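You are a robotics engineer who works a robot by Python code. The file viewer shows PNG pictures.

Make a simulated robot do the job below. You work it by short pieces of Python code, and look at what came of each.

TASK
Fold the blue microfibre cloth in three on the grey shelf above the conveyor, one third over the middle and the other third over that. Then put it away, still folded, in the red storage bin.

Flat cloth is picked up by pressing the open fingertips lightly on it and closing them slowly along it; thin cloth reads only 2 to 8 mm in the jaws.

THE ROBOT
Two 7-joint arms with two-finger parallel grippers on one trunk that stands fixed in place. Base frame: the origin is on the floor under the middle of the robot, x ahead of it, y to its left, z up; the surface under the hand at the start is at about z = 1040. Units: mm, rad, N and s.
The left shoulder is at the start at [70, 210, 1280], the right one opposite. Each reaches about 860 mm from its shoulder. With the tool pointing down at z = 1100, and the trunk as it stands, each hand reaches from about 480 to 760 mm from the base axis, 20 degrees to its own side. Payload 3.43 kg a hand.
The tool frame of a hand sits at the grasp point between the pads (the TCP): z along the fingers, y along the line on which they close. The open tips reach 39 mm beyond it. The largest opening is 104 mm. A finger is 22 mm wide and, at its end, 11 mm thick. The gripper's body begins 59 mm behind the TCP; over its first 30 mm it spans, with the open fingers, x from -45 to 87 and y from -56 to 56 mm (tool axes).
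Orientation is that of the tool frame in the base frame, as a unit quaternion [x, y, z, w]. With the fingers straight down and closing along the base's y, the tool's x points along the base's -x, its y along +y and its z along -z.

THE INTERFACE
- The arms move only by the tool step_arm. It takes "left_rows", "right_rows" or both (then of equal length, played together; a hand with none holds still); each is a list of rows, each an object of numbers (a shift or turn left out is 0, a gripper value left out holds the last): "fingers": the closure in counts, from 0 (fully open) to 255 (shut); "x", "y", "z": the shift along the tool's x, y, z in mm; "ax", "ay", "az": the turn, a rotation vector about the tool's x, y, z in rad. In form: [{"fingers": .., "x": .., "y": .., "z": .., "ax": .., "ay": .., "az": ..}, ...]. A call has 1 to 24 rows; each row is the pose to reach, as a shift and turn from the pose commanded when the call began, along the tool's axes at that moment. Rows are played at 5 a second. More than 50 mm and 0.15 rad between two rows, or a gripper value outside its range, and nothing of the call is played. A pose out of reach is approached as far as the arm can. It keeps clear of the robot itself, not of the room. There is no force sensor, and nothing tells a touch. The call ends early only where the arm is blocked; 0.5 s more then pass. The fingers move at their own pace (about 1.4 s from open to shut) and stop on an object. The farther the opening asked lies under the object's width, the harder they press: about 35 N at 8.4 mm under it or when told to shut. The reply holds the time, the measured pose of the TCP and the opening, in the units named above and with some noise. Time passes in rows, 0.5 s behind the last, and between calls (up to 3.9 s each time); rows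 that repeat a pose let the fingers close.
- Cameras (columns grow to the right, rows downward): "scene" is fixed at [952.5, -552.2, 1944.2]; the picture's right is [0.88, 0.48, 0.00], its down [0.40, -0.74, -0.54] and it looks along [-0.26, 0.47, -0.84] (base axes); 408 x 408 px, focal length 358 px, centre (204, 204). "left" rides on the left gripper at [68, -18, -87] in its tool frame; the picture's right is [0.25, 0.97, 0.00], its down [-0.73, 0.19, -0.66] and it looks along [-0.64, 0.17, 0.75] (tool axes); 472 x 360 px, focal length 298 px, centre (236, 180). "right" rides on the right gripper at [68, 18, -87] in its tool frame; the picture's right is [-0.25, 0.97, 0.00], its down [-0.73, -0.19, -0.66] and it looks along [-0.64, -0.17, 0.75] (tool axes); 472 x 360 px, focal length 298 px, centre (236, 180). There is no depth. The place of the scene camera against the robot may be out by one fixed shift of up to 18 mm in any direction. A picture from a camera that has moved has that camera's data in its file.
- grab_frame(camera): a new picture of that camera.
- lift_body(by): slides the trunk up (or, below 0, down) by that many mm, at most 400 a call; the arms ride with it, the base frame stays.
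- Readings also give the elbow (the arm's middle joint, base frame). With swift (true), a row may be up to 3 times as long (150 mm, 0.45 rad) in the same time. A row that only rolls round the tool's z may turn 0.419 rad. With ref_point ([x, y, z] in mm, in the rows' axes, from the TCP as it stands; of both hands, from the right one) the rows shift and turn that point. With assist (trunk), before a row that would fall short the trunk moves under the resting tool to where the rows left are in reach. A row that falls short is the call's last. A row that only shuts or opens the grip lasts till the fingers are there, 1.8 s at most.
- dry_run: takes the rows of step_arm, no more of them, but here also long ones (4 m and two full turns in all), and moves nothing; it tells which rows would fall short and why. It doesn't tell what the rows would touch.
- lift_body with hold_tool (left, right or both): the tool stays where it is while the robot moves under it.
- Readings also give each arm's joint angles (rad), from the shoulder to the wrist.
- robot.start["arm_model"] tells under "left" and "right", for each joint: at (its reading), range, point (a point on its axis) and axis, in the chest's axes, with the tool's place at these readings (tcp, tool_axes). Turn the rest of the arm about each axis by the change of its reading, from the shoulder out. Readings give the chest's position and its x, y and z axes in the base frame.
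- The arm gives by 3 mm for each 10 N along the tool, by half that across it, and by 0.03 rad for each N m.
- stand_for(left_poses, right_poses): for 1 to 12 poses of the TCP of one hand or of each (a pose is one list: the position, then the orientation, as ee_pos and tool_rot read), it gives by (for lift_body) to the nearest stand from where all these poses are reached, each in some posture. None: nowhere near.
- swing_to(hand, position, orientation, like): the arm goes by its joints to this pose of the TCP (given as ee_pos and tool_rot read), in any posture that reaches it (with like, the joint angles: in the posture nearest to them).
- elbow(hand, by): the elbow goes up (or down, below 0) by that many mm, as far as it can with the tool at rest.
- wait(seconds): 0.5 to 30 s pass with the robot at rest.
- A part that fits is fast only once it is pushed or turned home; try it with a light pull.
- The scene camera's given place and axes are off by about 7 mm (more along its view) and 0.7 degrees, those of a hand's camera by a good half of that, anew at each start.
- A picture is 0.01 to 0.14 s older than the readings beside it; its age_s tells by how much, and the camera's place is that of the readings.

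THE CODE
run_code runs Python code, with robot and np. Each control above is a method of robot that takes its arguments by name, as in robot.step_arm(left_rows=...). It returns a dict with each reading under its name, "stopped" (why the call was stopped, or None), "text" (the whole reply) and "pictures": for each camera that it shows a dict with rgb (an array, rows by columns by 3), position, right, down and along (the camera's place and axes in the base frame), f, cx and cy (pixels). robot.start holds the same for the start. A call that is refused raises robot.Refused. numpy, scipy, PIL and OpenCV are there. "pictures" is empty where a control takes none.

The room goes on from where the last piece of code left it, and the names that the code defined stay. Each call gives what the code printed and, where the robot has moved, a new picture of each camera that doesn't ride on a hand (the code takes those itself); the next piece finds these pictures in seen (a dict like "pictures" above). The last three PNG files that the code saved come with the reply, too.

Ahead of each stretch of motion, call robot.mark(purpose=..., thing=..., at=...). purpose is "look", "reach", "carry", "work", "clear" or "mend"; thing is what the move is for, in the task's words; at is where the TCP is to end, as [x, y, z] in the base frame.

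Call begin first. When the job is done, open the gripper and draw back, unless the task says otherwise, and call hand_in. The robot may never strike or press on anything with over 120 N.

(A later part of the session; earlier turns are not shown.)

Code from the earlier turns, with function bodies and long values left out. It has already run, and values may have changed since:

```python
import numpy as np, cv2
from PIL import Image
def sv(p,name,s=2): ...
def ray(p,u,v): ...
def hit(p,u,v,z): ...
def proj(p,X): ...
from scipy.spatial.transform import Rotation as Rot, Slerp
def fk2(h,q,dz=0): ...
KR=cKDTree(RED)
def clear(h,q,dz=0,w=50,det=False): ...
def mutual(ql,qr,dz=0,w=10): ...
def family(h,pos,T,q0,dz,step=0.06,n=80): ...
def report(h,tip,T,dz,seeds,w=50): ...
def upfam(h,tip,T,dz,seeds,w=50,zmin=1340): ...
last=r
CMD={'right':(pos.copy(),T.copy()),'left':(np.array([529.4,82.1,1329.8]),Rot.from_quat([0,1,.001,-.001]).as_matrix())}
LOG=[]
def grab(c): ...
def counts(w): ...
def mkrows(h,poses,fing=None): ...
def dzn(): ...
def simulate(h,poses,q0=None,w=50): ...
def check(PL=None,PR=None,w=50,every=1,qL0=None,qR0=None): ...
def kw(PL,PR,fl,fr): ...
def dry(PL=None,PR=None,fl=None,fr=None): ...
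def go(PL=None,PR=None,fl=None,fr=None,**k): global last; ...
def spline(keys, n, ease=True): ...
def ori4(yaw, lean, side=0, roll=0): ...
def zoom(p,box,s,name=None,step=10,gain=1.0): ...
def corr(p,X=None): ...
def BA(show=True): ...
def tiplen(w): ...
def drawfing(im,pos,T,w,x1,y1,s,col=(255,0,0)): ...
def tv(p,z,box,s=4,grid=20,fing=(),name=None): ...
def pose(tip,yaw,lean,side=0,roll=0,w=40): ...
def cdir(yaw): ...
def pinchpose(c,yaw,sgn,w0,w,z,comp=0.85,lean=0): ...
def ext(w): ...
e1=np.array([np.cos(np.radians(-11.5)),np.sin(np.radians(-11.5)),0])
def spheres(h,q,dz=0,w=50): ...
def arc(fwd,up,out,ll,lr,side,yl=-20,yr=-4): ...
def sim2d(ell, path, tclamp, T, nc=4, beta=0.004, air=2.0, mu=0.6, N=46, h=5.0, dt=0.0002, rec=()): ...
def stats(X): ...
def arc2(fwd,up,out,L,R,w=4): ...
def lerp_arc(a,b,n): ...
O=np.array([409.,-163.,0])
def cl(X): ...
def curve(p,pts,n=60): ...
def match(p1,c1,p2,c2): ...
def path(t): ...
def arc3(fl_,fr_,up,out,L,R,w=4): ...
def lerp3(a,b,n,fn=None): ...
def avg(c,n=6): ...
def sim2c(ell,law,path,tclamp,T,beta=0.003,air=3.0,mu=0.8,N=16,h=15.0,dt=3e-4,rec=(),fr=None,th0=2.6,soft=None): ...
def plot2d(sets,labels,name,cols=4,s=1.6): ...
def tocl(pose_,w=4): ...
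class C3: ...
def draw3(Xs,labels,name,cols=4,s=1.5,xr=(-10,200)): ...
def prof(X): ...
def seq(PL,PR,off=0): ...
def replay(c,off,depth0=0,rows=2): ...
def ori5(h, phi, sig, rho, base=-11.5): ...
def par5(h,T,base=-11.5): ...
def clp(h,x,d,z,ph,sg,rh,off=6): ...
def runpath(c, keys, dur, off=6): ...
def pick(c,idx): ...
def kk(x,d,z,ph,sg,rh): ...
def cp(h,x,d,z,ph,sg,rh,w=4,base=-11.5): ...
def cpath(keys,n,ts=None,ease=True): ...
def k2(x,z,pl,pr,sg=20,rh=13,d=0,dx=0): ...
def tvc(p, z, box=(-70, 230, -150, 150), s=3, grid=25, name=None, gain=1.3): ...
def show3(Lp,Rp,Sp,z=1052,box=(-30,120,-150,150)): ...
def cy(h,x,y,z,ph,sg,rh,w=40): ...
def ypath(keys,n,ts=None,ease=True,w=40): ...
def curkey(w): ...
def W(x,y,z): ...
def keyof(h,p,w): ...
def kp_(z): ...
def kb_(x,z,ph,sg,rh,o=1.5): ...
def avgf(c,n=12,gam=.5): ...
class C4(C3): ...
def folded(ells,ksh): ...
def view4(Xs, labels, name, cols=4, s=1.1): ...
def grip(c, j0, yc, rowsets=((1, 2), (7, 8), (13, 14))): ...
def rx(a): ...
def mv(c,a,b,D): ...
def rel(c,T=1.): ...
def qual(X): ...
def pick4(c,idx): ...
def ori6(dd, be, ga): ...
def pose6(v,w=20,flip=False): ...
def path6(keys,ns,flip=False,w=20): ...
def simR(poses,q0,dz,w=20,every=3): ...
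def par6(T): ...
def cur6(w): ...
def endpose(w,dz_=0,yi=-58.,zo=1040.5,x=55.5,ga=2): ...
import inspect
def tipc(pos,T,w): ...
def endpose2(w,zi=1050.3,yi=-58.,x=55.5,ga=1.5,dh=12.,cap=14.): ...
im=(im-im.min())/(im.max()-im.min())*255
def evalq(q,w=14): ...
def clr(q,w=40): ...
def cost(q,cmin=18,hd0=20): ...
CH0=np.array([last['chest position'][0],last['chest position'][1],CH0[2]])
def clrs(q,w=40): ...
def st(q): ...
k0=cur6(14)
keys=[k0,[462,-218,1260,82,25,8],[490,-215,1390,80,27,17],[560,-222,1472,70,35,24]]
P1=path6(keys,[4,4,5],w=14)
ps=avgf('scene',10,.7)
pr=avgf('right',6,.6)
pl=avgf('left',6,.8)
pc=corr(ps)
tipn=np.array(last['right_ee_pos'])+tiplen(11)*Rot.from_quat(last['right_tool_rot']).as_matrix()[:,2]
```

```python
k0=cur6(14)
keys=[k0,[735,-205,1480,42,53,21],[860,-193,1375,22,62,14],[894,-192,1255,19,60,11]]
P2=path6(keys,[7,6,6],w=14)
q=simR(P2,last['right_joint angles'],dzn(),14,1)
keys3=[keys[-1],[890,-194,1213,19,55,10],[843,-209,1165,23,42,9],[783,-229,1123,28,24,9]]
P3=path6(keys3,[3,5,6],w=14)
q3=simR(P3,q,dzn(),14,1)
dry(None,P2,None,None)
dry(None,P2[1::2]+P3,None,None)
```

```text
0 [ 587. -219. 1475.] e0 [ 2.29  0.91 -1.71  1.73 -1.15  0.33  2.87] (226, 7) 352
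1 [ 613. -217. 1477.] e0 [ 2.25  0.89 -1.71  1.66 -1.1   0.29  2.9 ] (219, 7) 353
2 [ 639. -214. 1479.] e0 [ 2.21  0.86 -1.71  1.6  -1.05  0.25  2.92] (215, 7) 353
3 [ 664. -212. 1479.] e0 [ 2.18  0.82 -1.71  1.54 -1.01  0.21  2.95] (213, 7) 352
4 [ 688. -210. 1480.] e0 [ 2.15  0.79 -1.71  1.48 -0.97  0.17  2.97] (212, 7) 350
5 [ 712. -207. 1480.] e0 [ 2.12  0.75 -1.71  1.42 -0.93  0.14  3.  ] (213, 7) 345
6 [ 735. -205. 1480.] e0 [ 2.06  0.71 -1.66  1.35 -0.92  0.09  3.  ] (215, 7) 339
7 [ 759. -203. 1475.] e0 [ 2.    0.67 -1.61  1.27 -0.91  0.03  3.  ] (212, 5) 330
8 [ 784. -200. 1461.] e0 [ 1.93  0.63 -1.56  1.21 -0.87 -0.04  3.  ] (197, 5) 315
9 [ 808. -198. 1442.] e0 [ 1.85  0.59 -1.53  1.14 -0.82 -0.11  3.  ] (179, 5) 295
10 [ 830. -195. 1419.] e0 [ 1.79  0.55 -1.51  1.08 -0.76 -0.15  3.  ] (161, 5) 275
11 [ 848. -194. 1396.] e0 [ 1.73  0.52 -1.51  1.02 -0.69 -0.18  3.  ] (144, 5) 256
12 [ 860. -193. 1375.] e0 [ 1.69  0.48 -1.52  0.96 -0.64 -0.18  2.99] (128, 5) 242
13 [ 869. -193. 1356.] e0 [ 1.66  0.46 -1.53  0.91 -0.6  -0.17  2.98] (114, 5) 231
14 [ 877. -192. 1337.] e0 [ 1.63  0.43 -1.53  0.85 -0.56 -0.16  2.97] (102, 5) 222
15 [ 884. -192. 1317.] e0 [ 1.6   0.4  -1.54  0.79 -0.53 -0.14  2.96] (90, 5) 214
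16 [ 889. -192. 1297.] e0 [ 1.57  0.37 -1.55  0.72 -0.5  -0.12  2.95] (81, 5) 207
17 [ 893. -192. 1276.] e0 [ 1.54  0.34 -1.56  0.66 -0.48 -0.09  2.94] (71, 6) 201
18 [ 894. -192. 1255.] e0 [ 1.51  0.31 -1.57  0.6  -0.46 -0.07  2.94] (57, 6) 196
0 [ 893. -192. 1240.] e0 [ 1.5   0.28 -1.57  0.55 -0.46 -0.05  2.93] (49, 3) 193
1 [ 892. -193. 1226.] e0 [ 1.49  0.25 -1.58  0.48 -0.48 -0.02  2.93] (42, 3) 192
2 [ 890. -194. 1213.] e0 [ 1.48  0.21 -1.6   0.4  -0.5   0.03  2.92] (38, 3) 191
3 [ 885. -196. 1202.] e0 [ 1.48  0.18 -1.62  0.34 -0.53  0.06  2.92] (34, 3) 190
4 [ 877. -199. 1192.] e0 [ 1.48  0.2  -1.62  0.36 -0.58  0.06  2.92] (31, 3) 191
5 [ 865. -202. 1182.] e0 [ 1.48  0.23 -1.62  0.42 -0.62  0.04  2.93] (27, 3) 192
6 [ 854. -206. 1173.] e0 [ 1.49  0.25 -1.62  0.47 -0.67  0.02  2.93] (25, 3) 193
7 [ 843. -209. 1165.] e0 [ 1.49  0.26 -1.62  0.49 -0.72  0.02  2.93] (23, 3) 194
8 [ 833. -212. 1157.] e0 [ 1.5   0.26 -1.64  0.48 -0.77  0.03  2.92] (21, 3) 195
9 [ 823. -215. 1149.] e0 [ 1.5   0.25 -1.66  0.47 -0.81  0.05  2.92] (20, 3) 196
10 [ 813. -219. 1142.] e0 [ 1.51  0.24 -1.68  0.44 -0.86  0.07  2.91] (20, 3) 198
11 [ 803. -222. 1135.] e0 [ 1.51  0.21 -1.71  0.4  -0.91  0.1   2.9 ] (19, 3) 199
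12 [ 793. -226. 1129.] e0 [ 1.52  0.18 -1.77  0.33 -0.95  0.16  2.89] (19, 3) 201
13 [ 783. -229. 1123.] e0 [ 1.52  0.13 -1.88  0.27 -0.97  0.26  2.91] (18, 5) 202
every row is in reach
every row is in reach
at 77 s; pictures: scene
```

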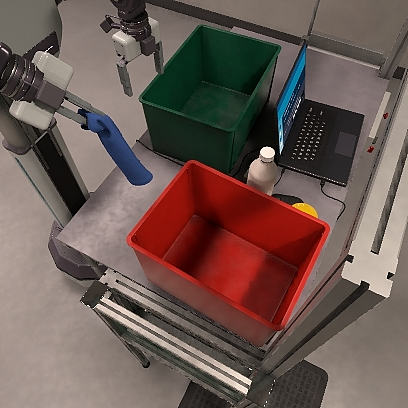

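```python
keys=[k0,[735,-205,1480,47,52,23],[860,-193,1375,28,62,16],[894,-191,1255,21,60,12]]
P2=path6(keys,[7,6,6],w=14)
q=simR(P2,last['right_joint angles'],dzn(),14,2)
r=go(None,P2,None,None)
pr=avgf('right',3,.6); sv(pr,'r.png',2)
ps=avgf('scene',4,.7); sv(ps,'s0.png',2); zoom(ps,(170,170,330,330),6,'s.png',gain=1.1)
```

```text
0 [ 587. -219. 1475.] e0 [ 2.29  0.91 -1.71  1.72 -1.15  0.34  2.85] (226, 7) 352
2 [ 639. -214. 1479.] e0 [ 2.21  0.85 -1.71  1.58 -1.05  0.28  2.87] (215, 7) 353
4 [ 688. -210. 1480.] e0 [ 2.15  0.78 -1.71  1.45 -0.96  0.23  2.89] (213, 7) 352
6 [ 735. -205. 1480.] e0 [ 2.08  0.71 -1.71  1.31 -0.88  0.17  2.91] (216, 7) 344
8 [ 784. -200. 1461.] e0 [ 1.99  0.64 -1.71  1.18 -0.77  0.11  2.95] (199, 5) 320
10 [ 830. -196. 1419.] e0 [ 1.86  0.56 -1.71  1.06 -0.63  0.04  2.98] (160, 5) 282
12 [ 860. -193. 1375.] e0 [ 1.75  0.49 -1.69  0.94 -0.54 -0.01  3.  ] (123, 5) 248
14 [ 877. -192. 1337.] e0 [ 1.67  0.43 -1.67  0.83 -0.5  -0.04  3.  ] (97, 5) 226
16 [ 889. -191. 1297.] e0 [ 1.6   0.37 -1.67  0.72 -0.45 -0.03  3.  ] (78, 5) 208
18 [ 894. -191. 1255.] e0 [ 1.54  0.31 -1.68  0.6  -0.42 -0.    3.  ] (57, 6) 197
stopped: None clock 82.5 chest z 1436.0
left pos [451.1, 52.9, 1362.0] err [-0.8  5.2  1.7] rot err [ 0.004 -0.004  0.004] w 103.8 q [2.313, 0.248, -1.908, 1.864, -1.218, 0.639, 2.976] elb [335.4, 269.4, 1662.7]
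right pos [872.5, -198.0, 1268.2] err [-0.2 -1.6  0.9] rot err [-0.003  0.002  0.   ] w 10.9 q [1.419, 0.34, -1.199, 0.646, -0.548, -0.201, 2.618] elb [412.1, -302.1, 1392.1]
at 83 s; pictures: scene, r.png, s0.png, s.png
```

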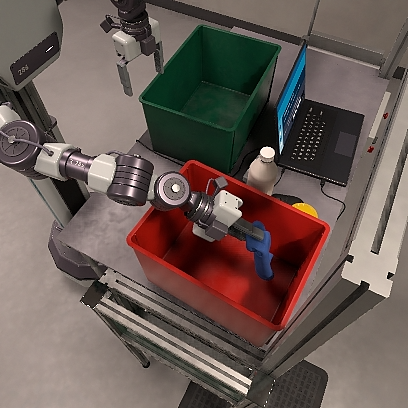

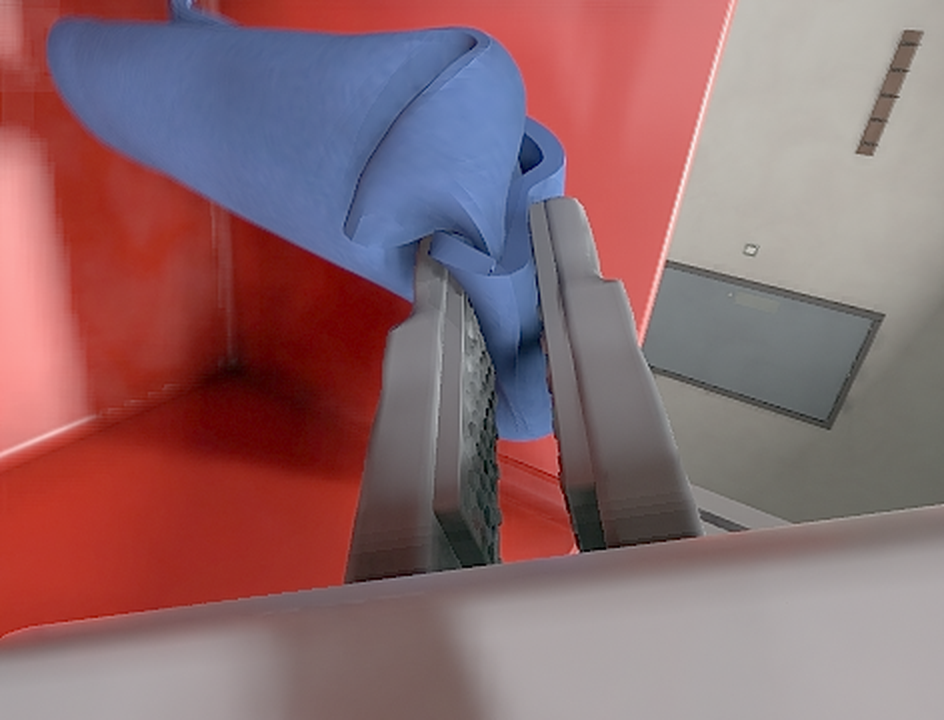

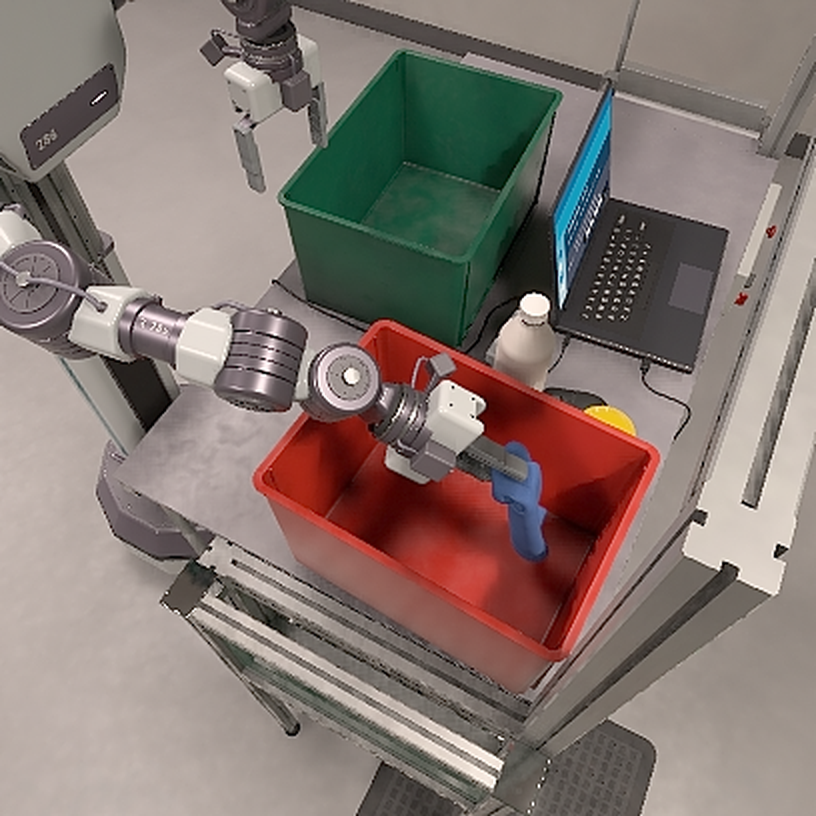

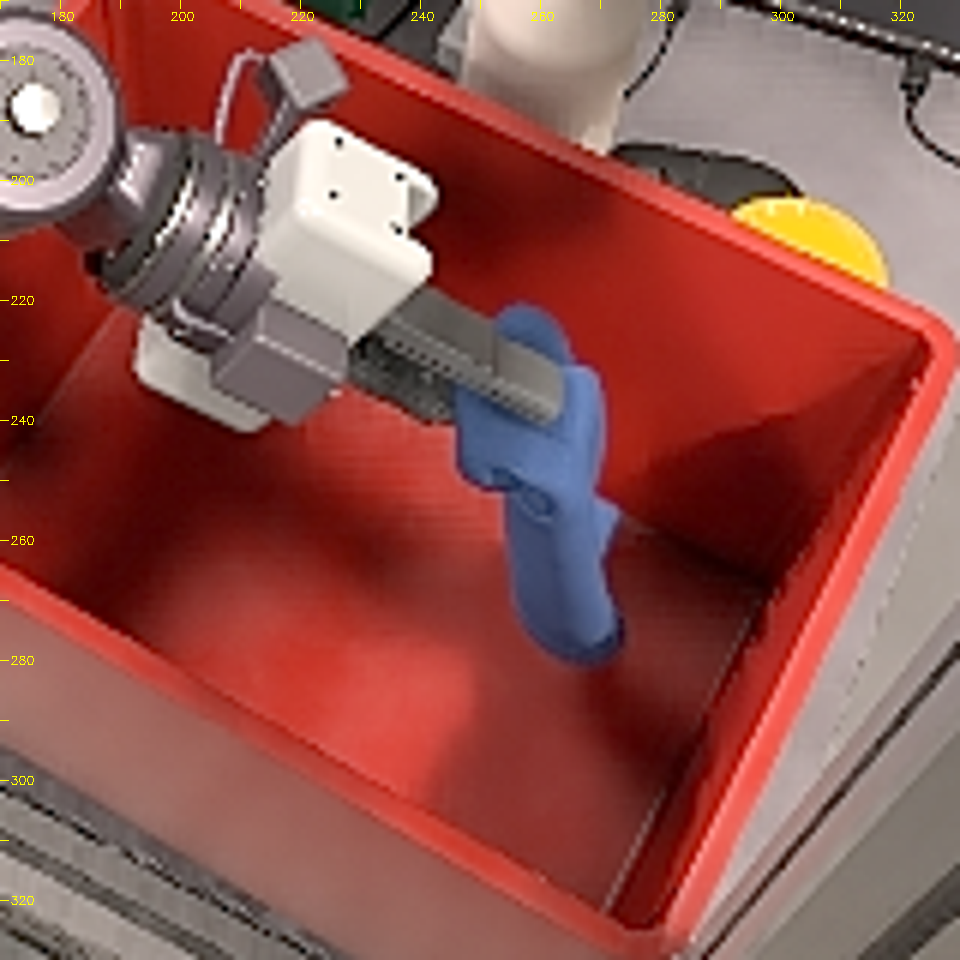

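```python
pr=avg('right',6); prg=dict(pr); prg['rgb']=(255*(pr['rgb']/255)**.6).astype(np.uint8); zoom(prg,(0,0,300,170),4,'r.png')
ps=avgf('scene',12,.7); zoom(ps,(235,210,295,295),12,'s.png',gain=1.1)
qn=np.array(last['right_joint angles']); dz=dzn()
CA0=np.array(last['chest axes']).T; CH0=np.array([last['chest position'][0],last['chest position'][1],CH0[2]])
p_,T_,pts,_=fk2('right',qn,dz); print('fk err',p_-np.array(last['right_ee_pos']),pts[3],last['right_elbow'],last['chest axes'])
keys3=[cur6(14),[890,-194,1213,21,55,10],[843,-209,1165,23,42,9],[783,-229,1123,27,24,9]]
P3=path6(keys3,[3,5,6],w=14)
q3=simR(P3,qn,dzn(),14,1)
```

```text
fk err [-4.45086798  1.92685545  3.39636797] [ 414.66407067 -300.53708492 1394.55126617] [412.1, -302.1, 1392.1] [[1.0, 0.0, -0.0048], [0.0, 1.0, 0.0009], [0.0048, -0.0009, 1.0]]
0 [ 893. -192. 1240.] e0 [ 1.42  0.28 -1.21  0.5  -0.55 -0.13  2.59] (49, 3) 195
1 [ 892. -193. 1226.] e0 [ 1.43  0.24 -1.22  0.41 -0.56 -0.1   2.58] (43, 3) 194
2 [ 890. -194. 1213.] e0 [ 1.44  0.19 -1.24  0.29 -0.58 -0.04  2.57] (39, 3) 194
3 [ 885. -196. 1202.] e0 [ 1.47  0.14 -1.42  0.19 -0.59  0.07  2.68] (35, 3) 193
4 [ 877. -199. 1192.] e0 [ 1.46  0.14 -1.35  0.17 -0.64  0.03  2.61] (32, 3) 193
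5 [ 865. -202. 1182.] e0 [ 1.47  0.09 -1.25  0.04 -0.69  0.02  2.48] (28, 3) 193
6 [ 854. -206. 1173.] e2 [ 1.48  0.1  -1.21  0.04 -0.75 -0.03  2.44] (27, 3) 194
7 [ 843. -209. 1165.] e3 [ 1.48  0.1  -1.24  0.04 -0.8  -0.03  2.46] (26, 3) 195
8 [ 833. -212. 1157.] e2 [ 1.48  0.1  -1.28  0.04 -0.84 -0.03  2.48] (24, 3) 195
9 [ 823. -215. 1149.] e2 [ 1.49  0.1  -1.31  0.04 -0.88 -0.03  2.5 ] (22, 3) 196
10 [ 813. -219. 1142.] e1 [ 1.49  0.09 -1.34  0.04 -0.92 -0.03  2.51] (20, 3) 197
11 [ 803. -222. 1135.] e0 [ 1.49  0.1  -1.36  0.05 -0.96 -0.05  2.52] (19, 3) 198
12 [ 793. -226. 1129.] e0 [ 1.49  0.14 -1.51  0.19 -1.01 -0.    2.68] (18, 3) 199
13 [ 783. -229. 1123.] e0 [ 1.51  0.13 -1.77  0.23 -1.01  0.18  2.83] (17, 5) 201
at 83 s; pictures: r.png, s.png
```

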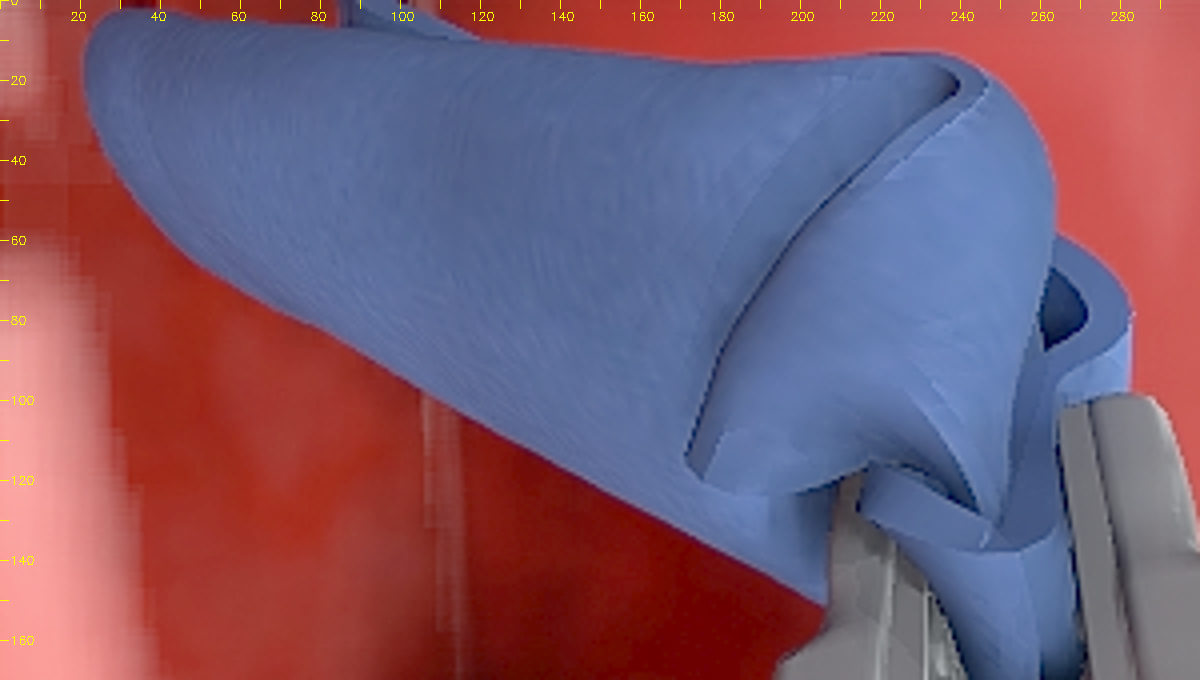

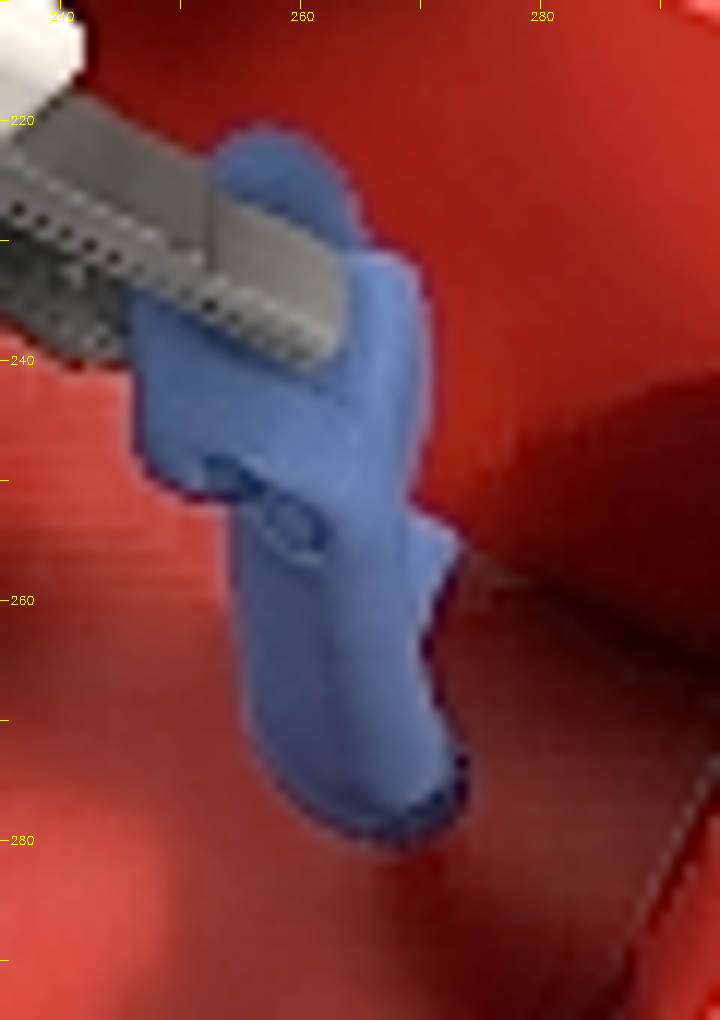

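```python
pc=corr(ps); ph=corr(pr)
for z in (1075,1085,1095,1105,1115):
    print(z,'hand near',hit(ph,21,20,z).round(0)[:2],'hand far',hit(ph,48,64,z).round(0)[:2],'| scene far fold',hit(pc,268,280.5,z).round(0)[:2],'back',hit(pc,256,272,z).round(0)[:2],'front',hit(pc,274,275,z).round(0)[:2],'corner',hit(pc,273,255.5,z).round(0)[:2],'hand corner',hit(ph,86,-3,z).round(0)[:2])
dry(None,P3,None,None)
def plan3(keys,ns):
    P=path6(keys,ns,w=14); simR(P,qn,dzn(),14,1); dry(None,P,None,None); return P
P3=plan3([cur6(14),[884,-195,1215,21,54,10],[838,-210,1167,23,40,9],[779,-229,1125,27,24,9]],[3,5,6])
```

```text
1075 hand near [ 904. -167.] hand far [ 916. -195.] | scene far fold [ 937. -190.] back [ 901. -184.] front [ 944. -169.] corner [ 922. -120.] hand corner [ 955. -149.]
1085 hand near [ 899. -166.] hand far [ 910. -193.] | scene far fold [ 937. -194.] back [ 901. -188.] front [ 944. -174.] corner [ 922. -125.] hand corner [ 948. -149.]
1095 hand near [ 893. -166.] hand far [ 904. -191.] | scene far fold [ 937. -199.] back [ 902. -192.] front [ 944. -178.] corner [ 922. -130.] hand corner [ 940. -149.]
1105 hand near [ 888. -165.] hand far [ 899. -189.] | scene far fold [ 937. -203.] back [ 902. -196.] front [ 944. -183.] corner [ 923. -135.] hand corner [ 932. -149.]
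1115 hand near [ 882. -164.] hand far [ 893. -187.] | scene far fold [ 937. -207.] back [ 903. -201.] front [ 945. -187.] corner [ 923. -140.] hand corner [ 925. -149.]
every row is in reach
0 [ 892. -192. 1241.] e0 [ 1.43  0.28 -1.21  0.51 -0.56 -0.14  2.6 ] (51, 3) 195
1 [ 888. -193. 1227.] e0 [ 1.43  0.27 -1.22  0.47 -0.58 -0.13  2.6 ] (45, 3) 194
2 [ 884. -195. 1215.] e0 [ 1.43  0.25 -1.22  0.42 -0.61 -0.13  2.6 ] (41, 3) 193
3 [ 878. -197. 1204.] e0 [ 1.43  0.24 -1.23  0.39 -0.65 -0.13  2.6 ] (38, 3) 192
4 [ 869. -200. 1194.] e0 [ 1.44  0.24 -1.24  0.39 -0.69 -0.14  2.61] (35, 3) 192
5 [ 859. -203. 1184.] e0 [ 1.44  0.24 -1.24  0.4  -0.75 -0.16  2.62] (33, 3) 192
6 [ 848. -207. 1175.] e0 [ 1.44  0.25 -1.24  0.41 -0.8  -0.18  2.63] (31, 3) 193
7 [ 838. -210. 1167.] e0 [ 1.44  0.25 -1.25  0.41 -0.84 -0.19  2.64] (29, 3) 193
8 [ 828. -213. 1159.] e0 [ 1.45  0.25 -1.26  0.4  -0.89 -0.2   2.64] (28, 3) 194
9 [ 819. -216. 1151.] e0 [ 1.45  0.24 -1.27  0.38 -0.93 -0.2   2.63] (26, 3) 194
10 [ 809. -219. 1144.] e0 [ 1.46  0.23 -1.28  0.36 -0.97 -0.2   2.63] (24, 3) 196
11 [ 799. -223. 1137.] e0 [ 1.46  0.22 -1.29  0.33 -1.01 -0.2   2.62] (22, 3) 197
12 [ 789. -226. 1131.] e0 [ 1.47  0.2  -1.3   0.29 -1.05 -0.2   2.61] (19, 5) 199
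13 [ 779. -229. 1125.] e0 [ 1.47  0.18 -1.32  0.25 -1.08 -0.19  2.59] (13, 5) 200
every row is in reach
at 83 s; pictures: scene
```

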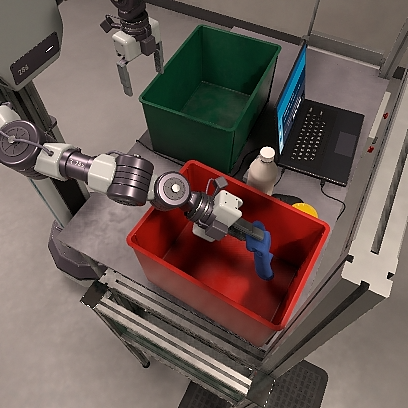

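```python
import matplotlib
hp=[(36,2.5),(28,4),(22.5,12),(21,22),(24,35),(31,47),(40,58),(50,66.5)]
sp=[(254.5,262),(255.5,270),(258,275),(262,278.8),(267,280.7),(271.5,279.5),(274,275)]
im=np.full((700,1200,3),255,np.uint8)
for k,z in enumerate((1075,1085,1095,1105)):
    A=np.array([hit(ph,u,v,z)[:2] for u,v in hp]); B=np.array([hit(pc,u,v,z)[:2] for u,v in sp])
    f=lambda X:np.stack([150+300*k-(X[:,1]+180)*3,350-(X[:,0]-915)*3],1).astype(np.int32)
    cv2.polylines(im,[f(A)],False,(255,0,0),2); cv2.polylines(im,[f(B)],False,(0,0,255),2); cv2.putText(im,str(z),(120+300*k,30),0,.7,(0,0,0),1)
    print(z,A.round(0).tolist(),B.round(0).tolist())
Image.fromarray(im).save('a.png')
```

```text
Traceback (most recent call last):
  File "code89", line 2, in <module>
    import matplotlib
ModuleNotFoundError: No module named 'matplotlib'
at 83 s; pictures: none, as the robot has not moved
```

```python
hp=[(36,2.5),(28,4),(22.5,12),(21,22),(24,35),(31,47),(40,58),(50,66.5)]
sp=[(254.5,262),(255.5,270),(258,275),(262,278.8),(267,280.7),(271.5,279.5),(274,275)]
im=np.full((700,1200,3),255,np.uint8)
for k,z in enumerate((1075,1085,1095,1105)):
    A=np.array([hit(ph,u,v,z)[:2] for u,v in hp]); B=np.array([hit(pc,u,v,z)[:2] for u,v in sp])
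    f=lambda X:np.stack([150+300*k-(X[:,1]+180)*3,350-(X[:,0]-915)*3],1).astype(np.int32)
    cv2.polylines(im,[f(A)],False,(255,0,0),2); cv2.polylines(im,[f(B)],False,(0,0,255),2); cv2.putText(im,str(z),(120+300*k,30),0,.7,(0,0,0),1)
    print(z,A.round(0).tolist(),B.round(0).tolist())
Image.fromarray(im).save('a.png')
```

```text
1075 [[916.0, -156.0], [911.0, -157.0], [906.0, -162.0], [904.0, -168.0], [904.0, -176.0], [907.0, -183.0], [911.0, -191.0], [918.0, -197.0]] [[886.0, -160.0], [897.0, -179.0], [909.0, -189.0], [921.0, -193.0], [935.0, -192.0], [943.0, -184.0], [944.0, -169.0]]
1085 [[910.0, -156.0], [905.0, -157.0], [901.0, -162.0], [898.0, -167.0], [898.0, -175.0], [901.0, -182.0], [906.0, -189.0], [912.0, -195.0]] [[887.0, -165.0], [898.0, -184.0], [909.0, -193.0], [922.0, -197.0], [935.0, -196.0], [943.0, -188.0], [944.0, -174.0]]
1095 [[904.0, -156.0], [899.0, -157.0], [895.0, -161.0], [893.0, -167.0], [893.0, -174.0], [896.0, -181.0], [900.0, -187.0], [906.0, -193.0]] [[888.0, -169.0], [899.0, -188.0], [909.0, -197.0], [922.0, -202.0], [935.0, -200.0], [943.0, -192.0], [944.0, -178.0]]
1105 [[898.0, -155.0], [894.0, -156.0], [890.0, -161.0], [888.0, -166.0], [888.0, -173.0], [890.0, -179.0], [894.0, -186.0], [900.0, -191.0]] [[888.0, -174.0], [899.0, -192.0], [910.0, -201.0], [922.0, -206.0], [935.0, -204.0], [943.0, -196.0], [944.0, -183.0]]
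at 83 s; pictures: a.png
```

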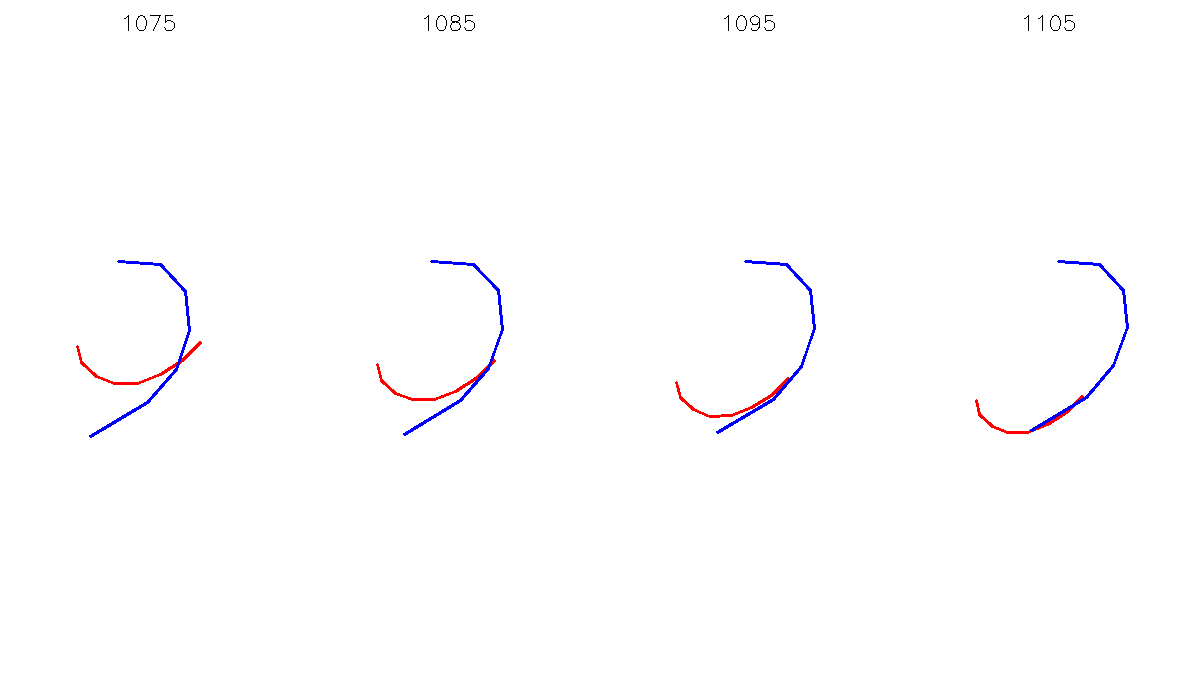

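```python
P3=plan3([cur6(14),[890,-179,1209,22,57,9],[858,-190,1194,23,49,8],[819,-205,1166,24,35,8],[786,-219,1125,26,25,8]],[4,3,4,5])
```

```text
0 [ 894. -185. 1241.] e0 [ 1.41  0.29 -1.21  0.53 -0.53 -0.14  2.6 ] (46, 3) 190
1 [ 893. -182. 1228.] e0 [ 1.4   0.26 -1.21  0.49 -0.52 -0.12  2.59] (38, 3) 186
2 [ 892. -180. 1217.] e0 [ 1.4   0.24 -1.21  0.44 -0.53 -0.09  2.59] (32, 3) 183
3 [ 890. -179. 1209.] e0 [ 1.41  0.22 -1.22  0.38 -0.54 -0.06  2.58] (29, 3) 183
4 [ 883. -181. 1203.] e0 [ 1.41  0.23 -1.22  0.41 -0.58 -0.08  2.59] (28, 3) 183
5 [ 870. -186. 1199.] e0 [ 1.4   0.28 -1.21  0.51 -0.65 -0.15  2.63] (29, 3) 183
6 [ 858. -190. 1194.] e0 [ 1.4   0.31 -1.2   0.57 -0.72 -0.19  2.66] (31, 3) 184
7 [ 848. -194. 1188.] e0 [ 1.42  0.31 -1.21  0.57 -0.78 -0.21  2.68] (34, 3) 184
8 [ 837. -198. 1181.] e0 [ 1.44  0.29 -1.22  0.53 -0.85 -0.22  2.68] (37, 3) 184
9 [ 828. -202. 1174.] e0 [ 1.46  0.27 -1.23  0.47 -0.91 -0.22  2.68] (39, 3) 184
10 [ 819. -205. 1166.] e0 [ 1.47  0.24 -1.25  0.41 -0.96 -0.22  2.67] (38, 5) 185
11 [ 811. -208. 1158.] e0 [ 1.48  0.21 -1.26  0.35 -0.99 -0.2   2.65] (34, 5) 186
12 [ 804. -211. 1150.] e0 [ 1.49  0.17 -1.28  0.26 -1.01 -0.18  2.61] (29, 5) 187
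13 [ 797. -214. 1142.] e0 [ 1.52  0.13 -1.56  0.2  -1.01  0.04  2.75] (26, 5) 188
14 [ 791. -217. 1134.] e0 [ 1.52  0.12 -1.71  0.22 -1.    0.14  2.84] (22, 5) 190
15 [ 786. -219. 1125.] e0 [ 1.52  0.12 -1.78  0.23 -1.    0.19  2.88] (19, 5) 192
every row is in reach
at 83 s; pictures: scene
```

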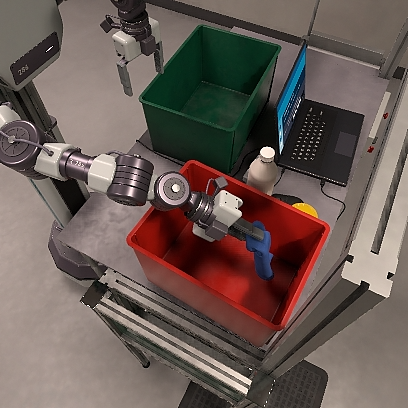

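```python
s=4; box=(60,130,340,350); im=np.array(Image.fromarray(ps['rgb']).crop(box).resize(((box[2]-box[0])*s,(box[3]-box[1])*s),Image.BICUBIC))
C,rr,tg=spheres('right',qn,dz,11); C=C-(p_-np.array(last['right_ee_pos']))
for c,r_,t in zip(C,rr,tg):
    uv=(proj(pc,c)[0]-box[:2])*s; rad=r_*pc['f']/((c-pc['position'])@pc['along'])*s
    cv2.circle(im,(int(uv[0]),int(uv[1])),int(rad),(0,255,0),1)
D=KR.data; D=D[D[:,2]>D[:,2].max()-2]
for uv in (proj(pc,D)-box[:2])*s: cv2.circle(im,(int(uv[0]),int(uv[1])),1,(0,255,255),-1)
Image.fromarray(im).save('a.png'); print(D[:,2].max())
```

```text
1264.0
at 83 s; pictures: a.png
```

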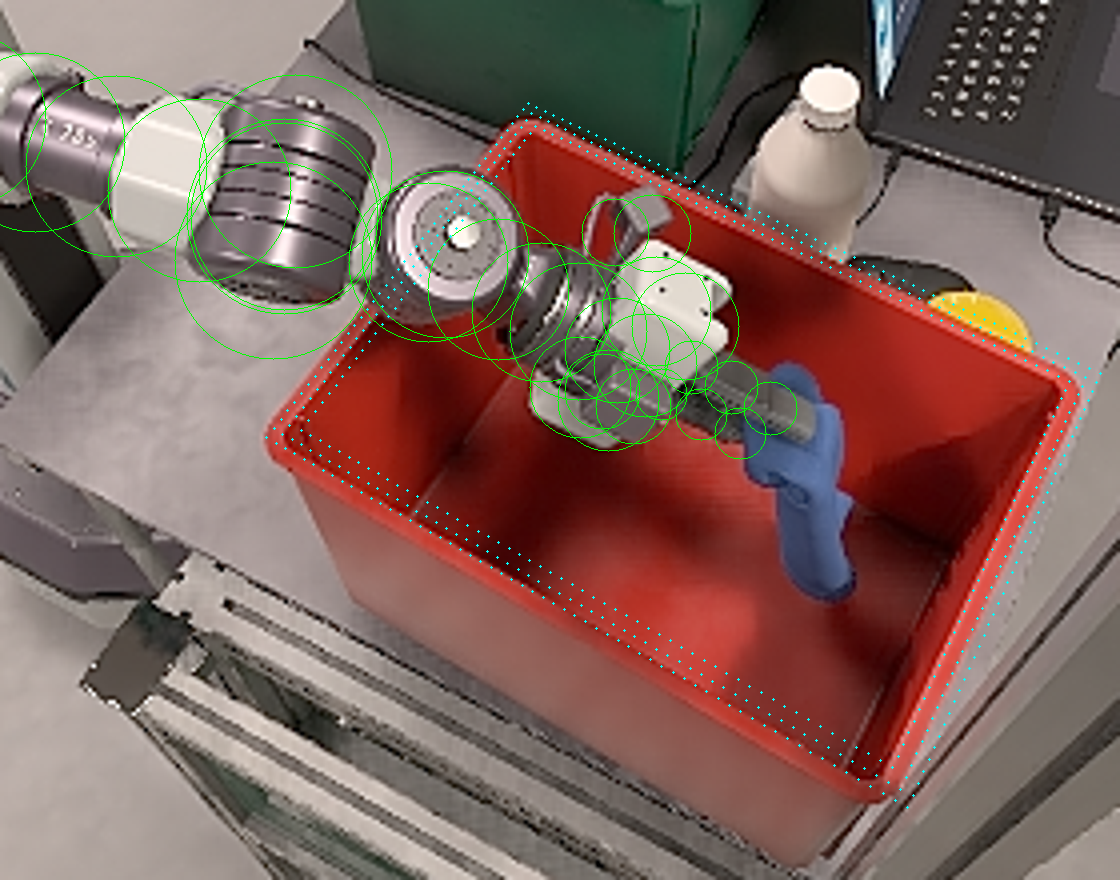

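```python
r=go(None,P3,None,None)
pr=avgf('right',4,.6); sv(pr,'r.png',2)
ps=avgf('scene',12,.7); sv(ps,'s0.png',2); zoom(ps,(150,190,300,320),7,'s.png',gain=1.1)
```

```text
stopped: None clock 87.3 chest z 1432.1
left pos [451.2, 54.9, 1360.7] err [-0.7  7.2  0.4] rot err [ 0.004 -0.004  0.004] w 103.8 q [2.32, 0.246, -1.906, 1.857, -1.223, 0.648, 2.971] elb [335.3, 266.1, 1661.4]
right pos [779.1, -220.1, 1149.2] err [4.  0.7 1.6] rot err [-0.001  0.003  0.   ] w 10.2 q [1.447, 0.162, -0.922, 0.173, -1.033, -0.478, 2.34] elb [422.8, -242.2, 1406.5]
at 87 s; pictures: scene, r.png, s0.png, s.png
```

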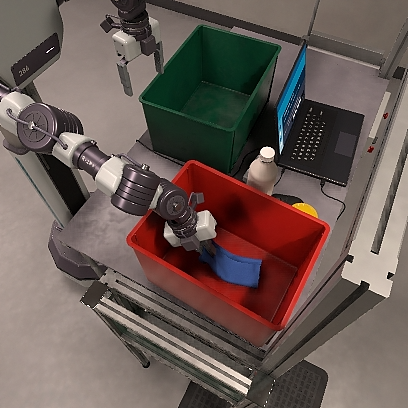

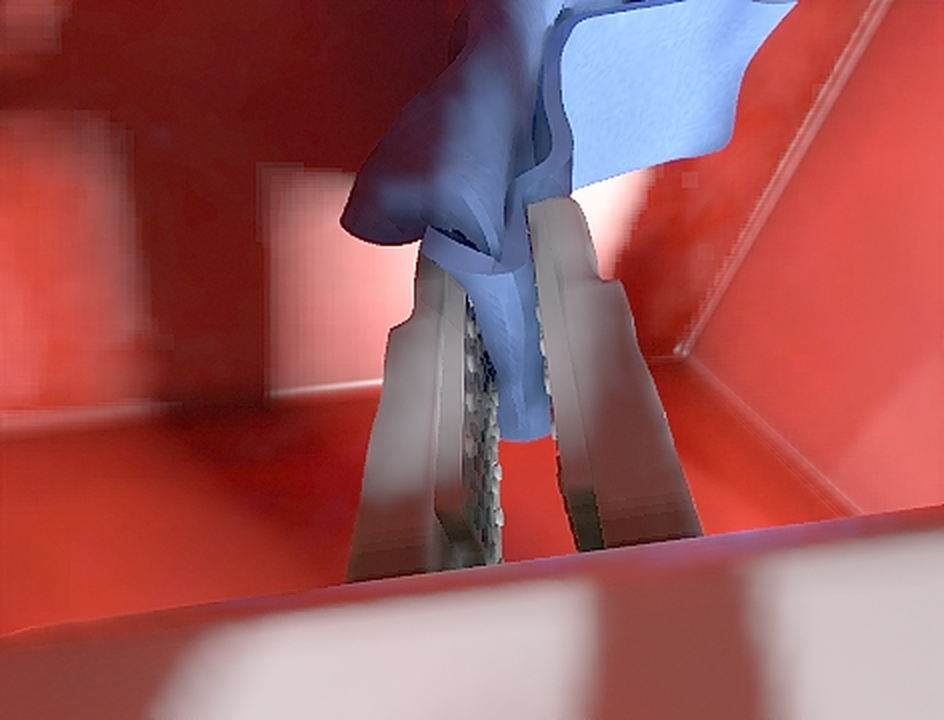

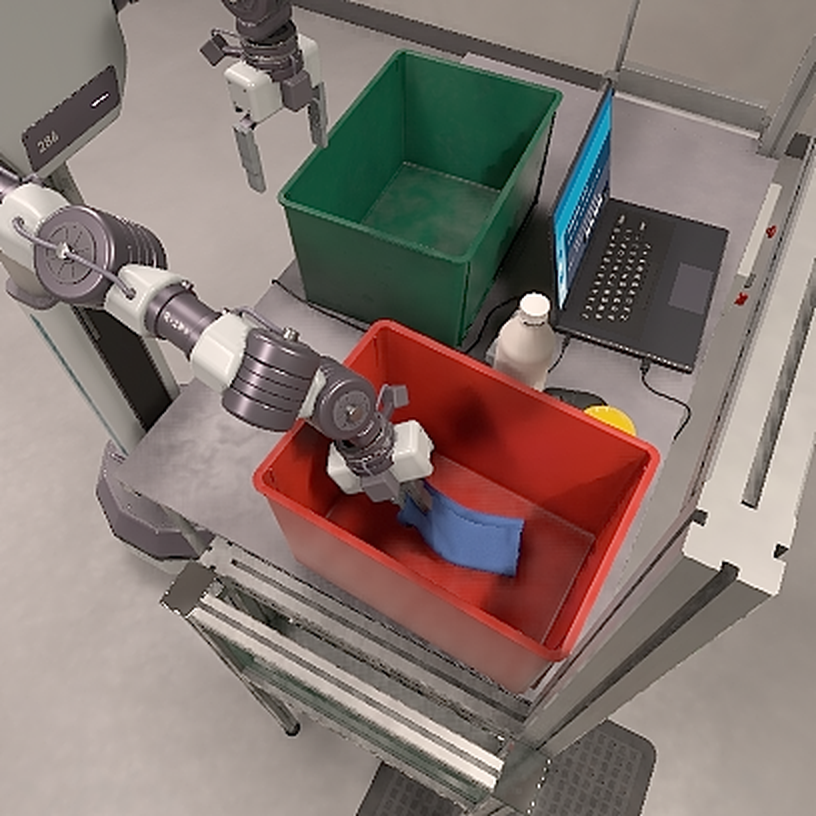

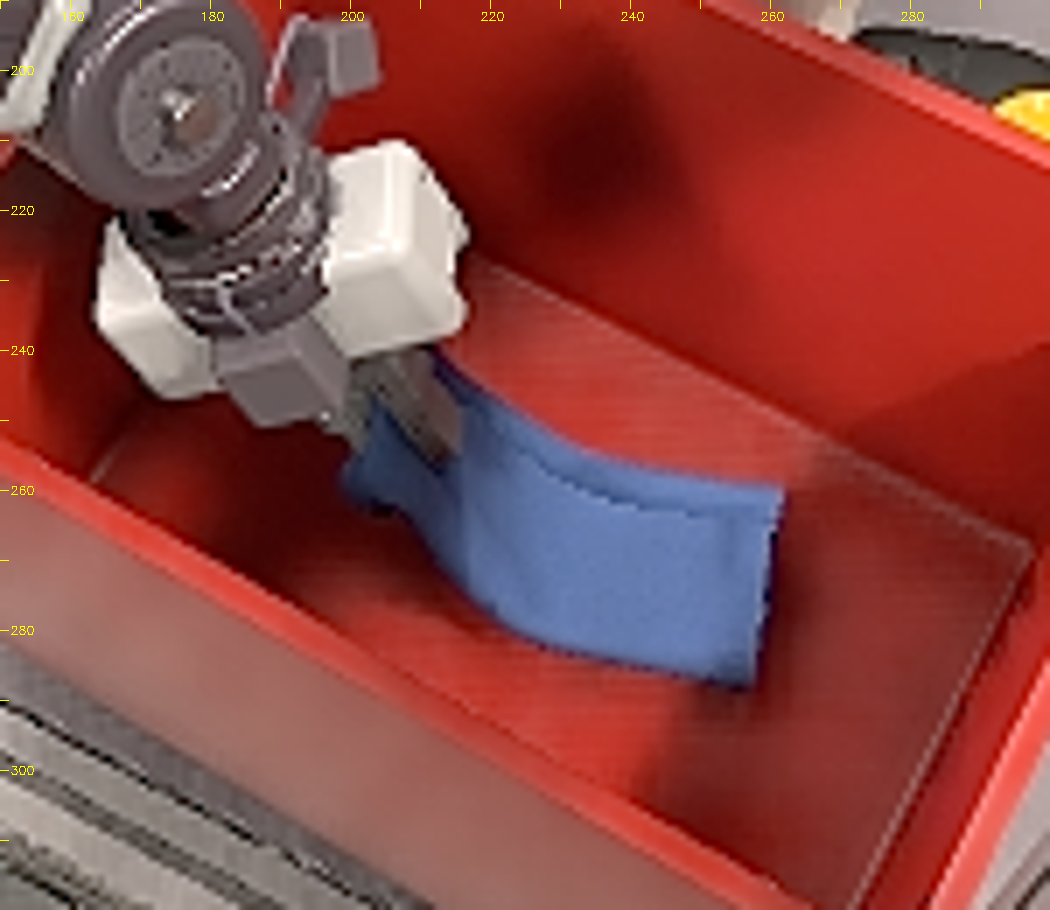

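```python
print(last['text'])
qn=np.array(last['right_joint angles']); dz=dzn()
CA0=np.array(last['chest axes']).T; CH0=np.array([last['chest position'][0],last['chest position'][1],CH0[2]])
p_,T_,pts,_=fk2('right',qn,dz); off=np.array(last['right_ee_pos'])-p_; print('fk err',-off)
C,rr,tg=spheres('right',qn,dz,11); d=KR.query(C+off)[0]-rr
for t in range(8): print(t,d[tg==t].min().round(0),(C+off)[tg==t][d[tg==t].argmin()].round(0))
sc=[p for p in LOG if p['cam']=='scene']; print(len(sc))
a=np.mean([p['rgb'] for p in sc[:4]],0); b=avg('scene',8)['rgb'].astype(float)
def redm(x): return np.clip((x[...,0]-1.6*x[...,1])/40,0,1)
for nm,(u0,v0,u1,v1) in dict(nearright=(120,232,140,255),farleft=(318,212,336,236),farright=(268,318,292,336),nearleft=(182,155,204,168)).items():
    A=redm(a)[v0:v1,u0:u1]; B=redm(b)[v0:v1,u0:u1]; print(nm,A.sum().round(1),B.sum().round(1))
Image.fromarray(np.clip(128+(b-a)*1.5,0,255).astype(np.uint8)).resize((816,816),Image.BICUBIC).save('d.png')
pcs=corr(ps); tv(ps,1055,(640,1010,-340,-70),3,20,name='t.png')
```

```text
clock: 87.3
left_ee_pos: [451.2, 54.9, 1360.7]
left_tool_rot: [0.102, 0.995, -0.002, 0.002]
left_width: 103.8
left_joint angles: [2.32, 0.246, -1.906, 1.857, -1.223, 0.648, 2.971]
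left_elbow: [335.3, 266.1, 1661.4]
right_ee_pos: [779.1, -220.1, 1149.2]
right_tool_rot: [0.503, 0.834, 0.148, 0.171]
right_width: 10.2
right_joint angles: [1.447, 0.162, -0.922, 0.173, -1.033, -0.478, 2.34]
right_elbow: [422.8, -242.2, 1406.5]
right joints allow a turn about the tool's z of: [0.698, -5.236]
trunk travel left (down, up): [-930.0, 10.0]
chest position: [6.1, 0.8, 1432.1]
chest axes: [[1.0, 0.0, -0.0049], [0.0, 1.0, 0.0003], [0.0049, -0.0003, 1.0]]
fk err [-5.54116503  2.49818884  2.73898551]
0 203.0 [ 431. -243. 1404.]
1 73.0 [ 653. -273. 1381.]
2 58.0 [ 652. -290. 1368.]
3 22.0 [ 680. -230. 1322.]
4 24.0 [ 707. -232. 1297.]
5 23.0 [ 709. -243. 1219.]
6 37.0 [ 720. -153. 1230.]
7 68.0 [ 743. -231. 1196.]
64
nearright 230.1 225.4
farleft 165.5 165.5
farright 232.6 230.3
nearleft 153.7 152.8
at 87 s; pictures: d.png, t.png
```

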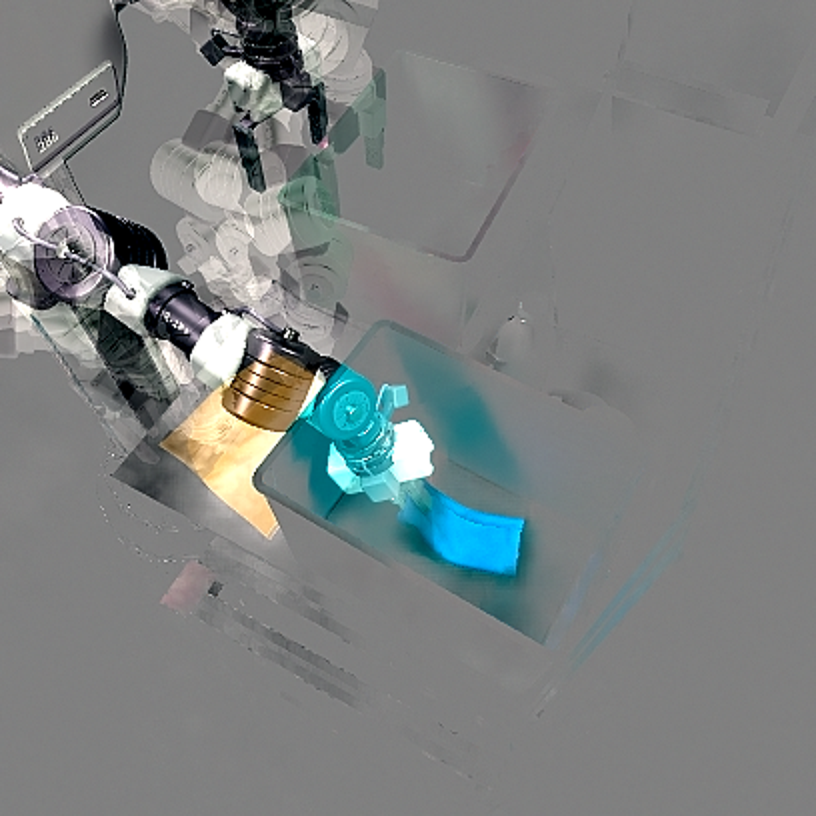

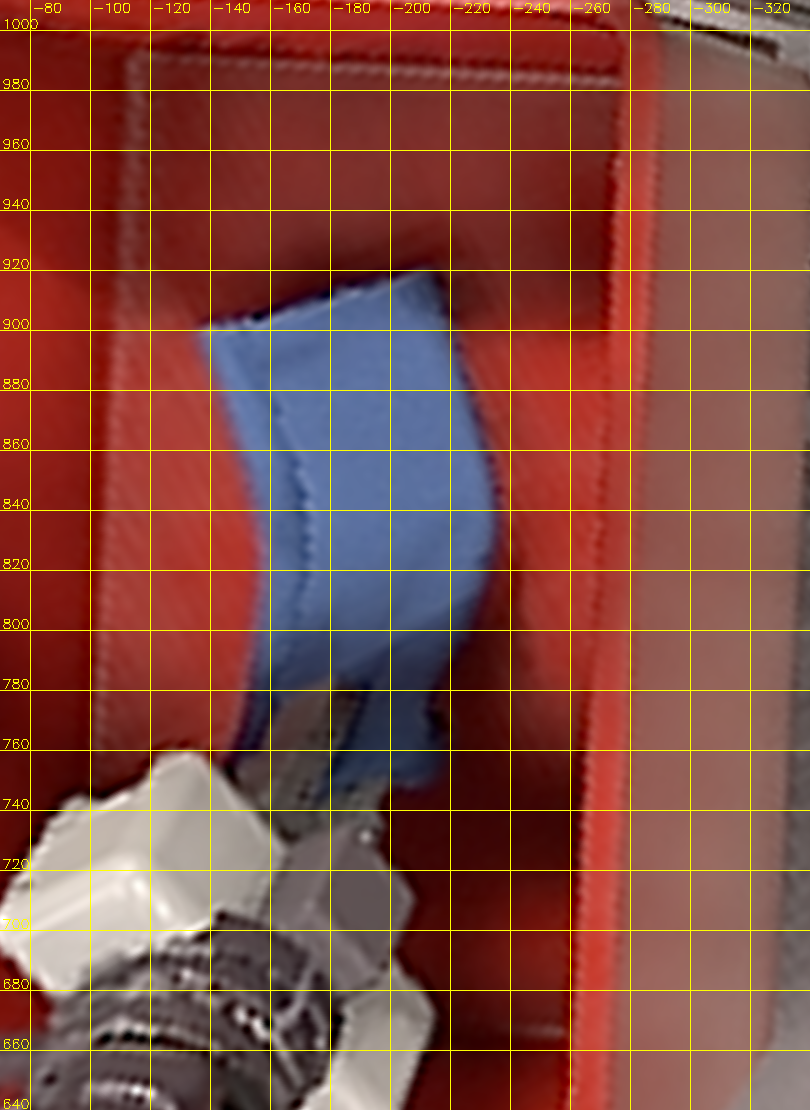

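```python
robot.mark(purpose='clear',thing='blue microfibre cloth',at=[600.,-240.,1400.])
r=go(None,[CMD['right']],None,[0])
pr=avgf('right',3,.6); sv(pr,'r.png',2)
ps=avgf('scene',8,.7); zoom(ps,(150,190,300,320),7,'s.png',gain=1.1)
```

```text
stopped: None clock 89.0 chest z 1432.1
left pos [451.3, 54.6, 1360.6] err [-0.6  6.9  0.3] rot err [ 0.004 -0.004  0.004] w 103.8 q [2.32, 0.246, -1.906, 1.857, -1.222, 0.648, 2.971] elb [335.3, 266.1, 1661.4]
right pos [778.8, -220.3, 1149.1] err [3.7 0.5 1.5] rot err [ 0.004 -0.002  0.   ] w 104.2 q [1.45, 0.157, -0.922, 0.162, -1.031, -0.482, 2.335] elb [423.8, -240.6, 1409.4]
at 89 s; pictures: scene, r.png, s.png
```

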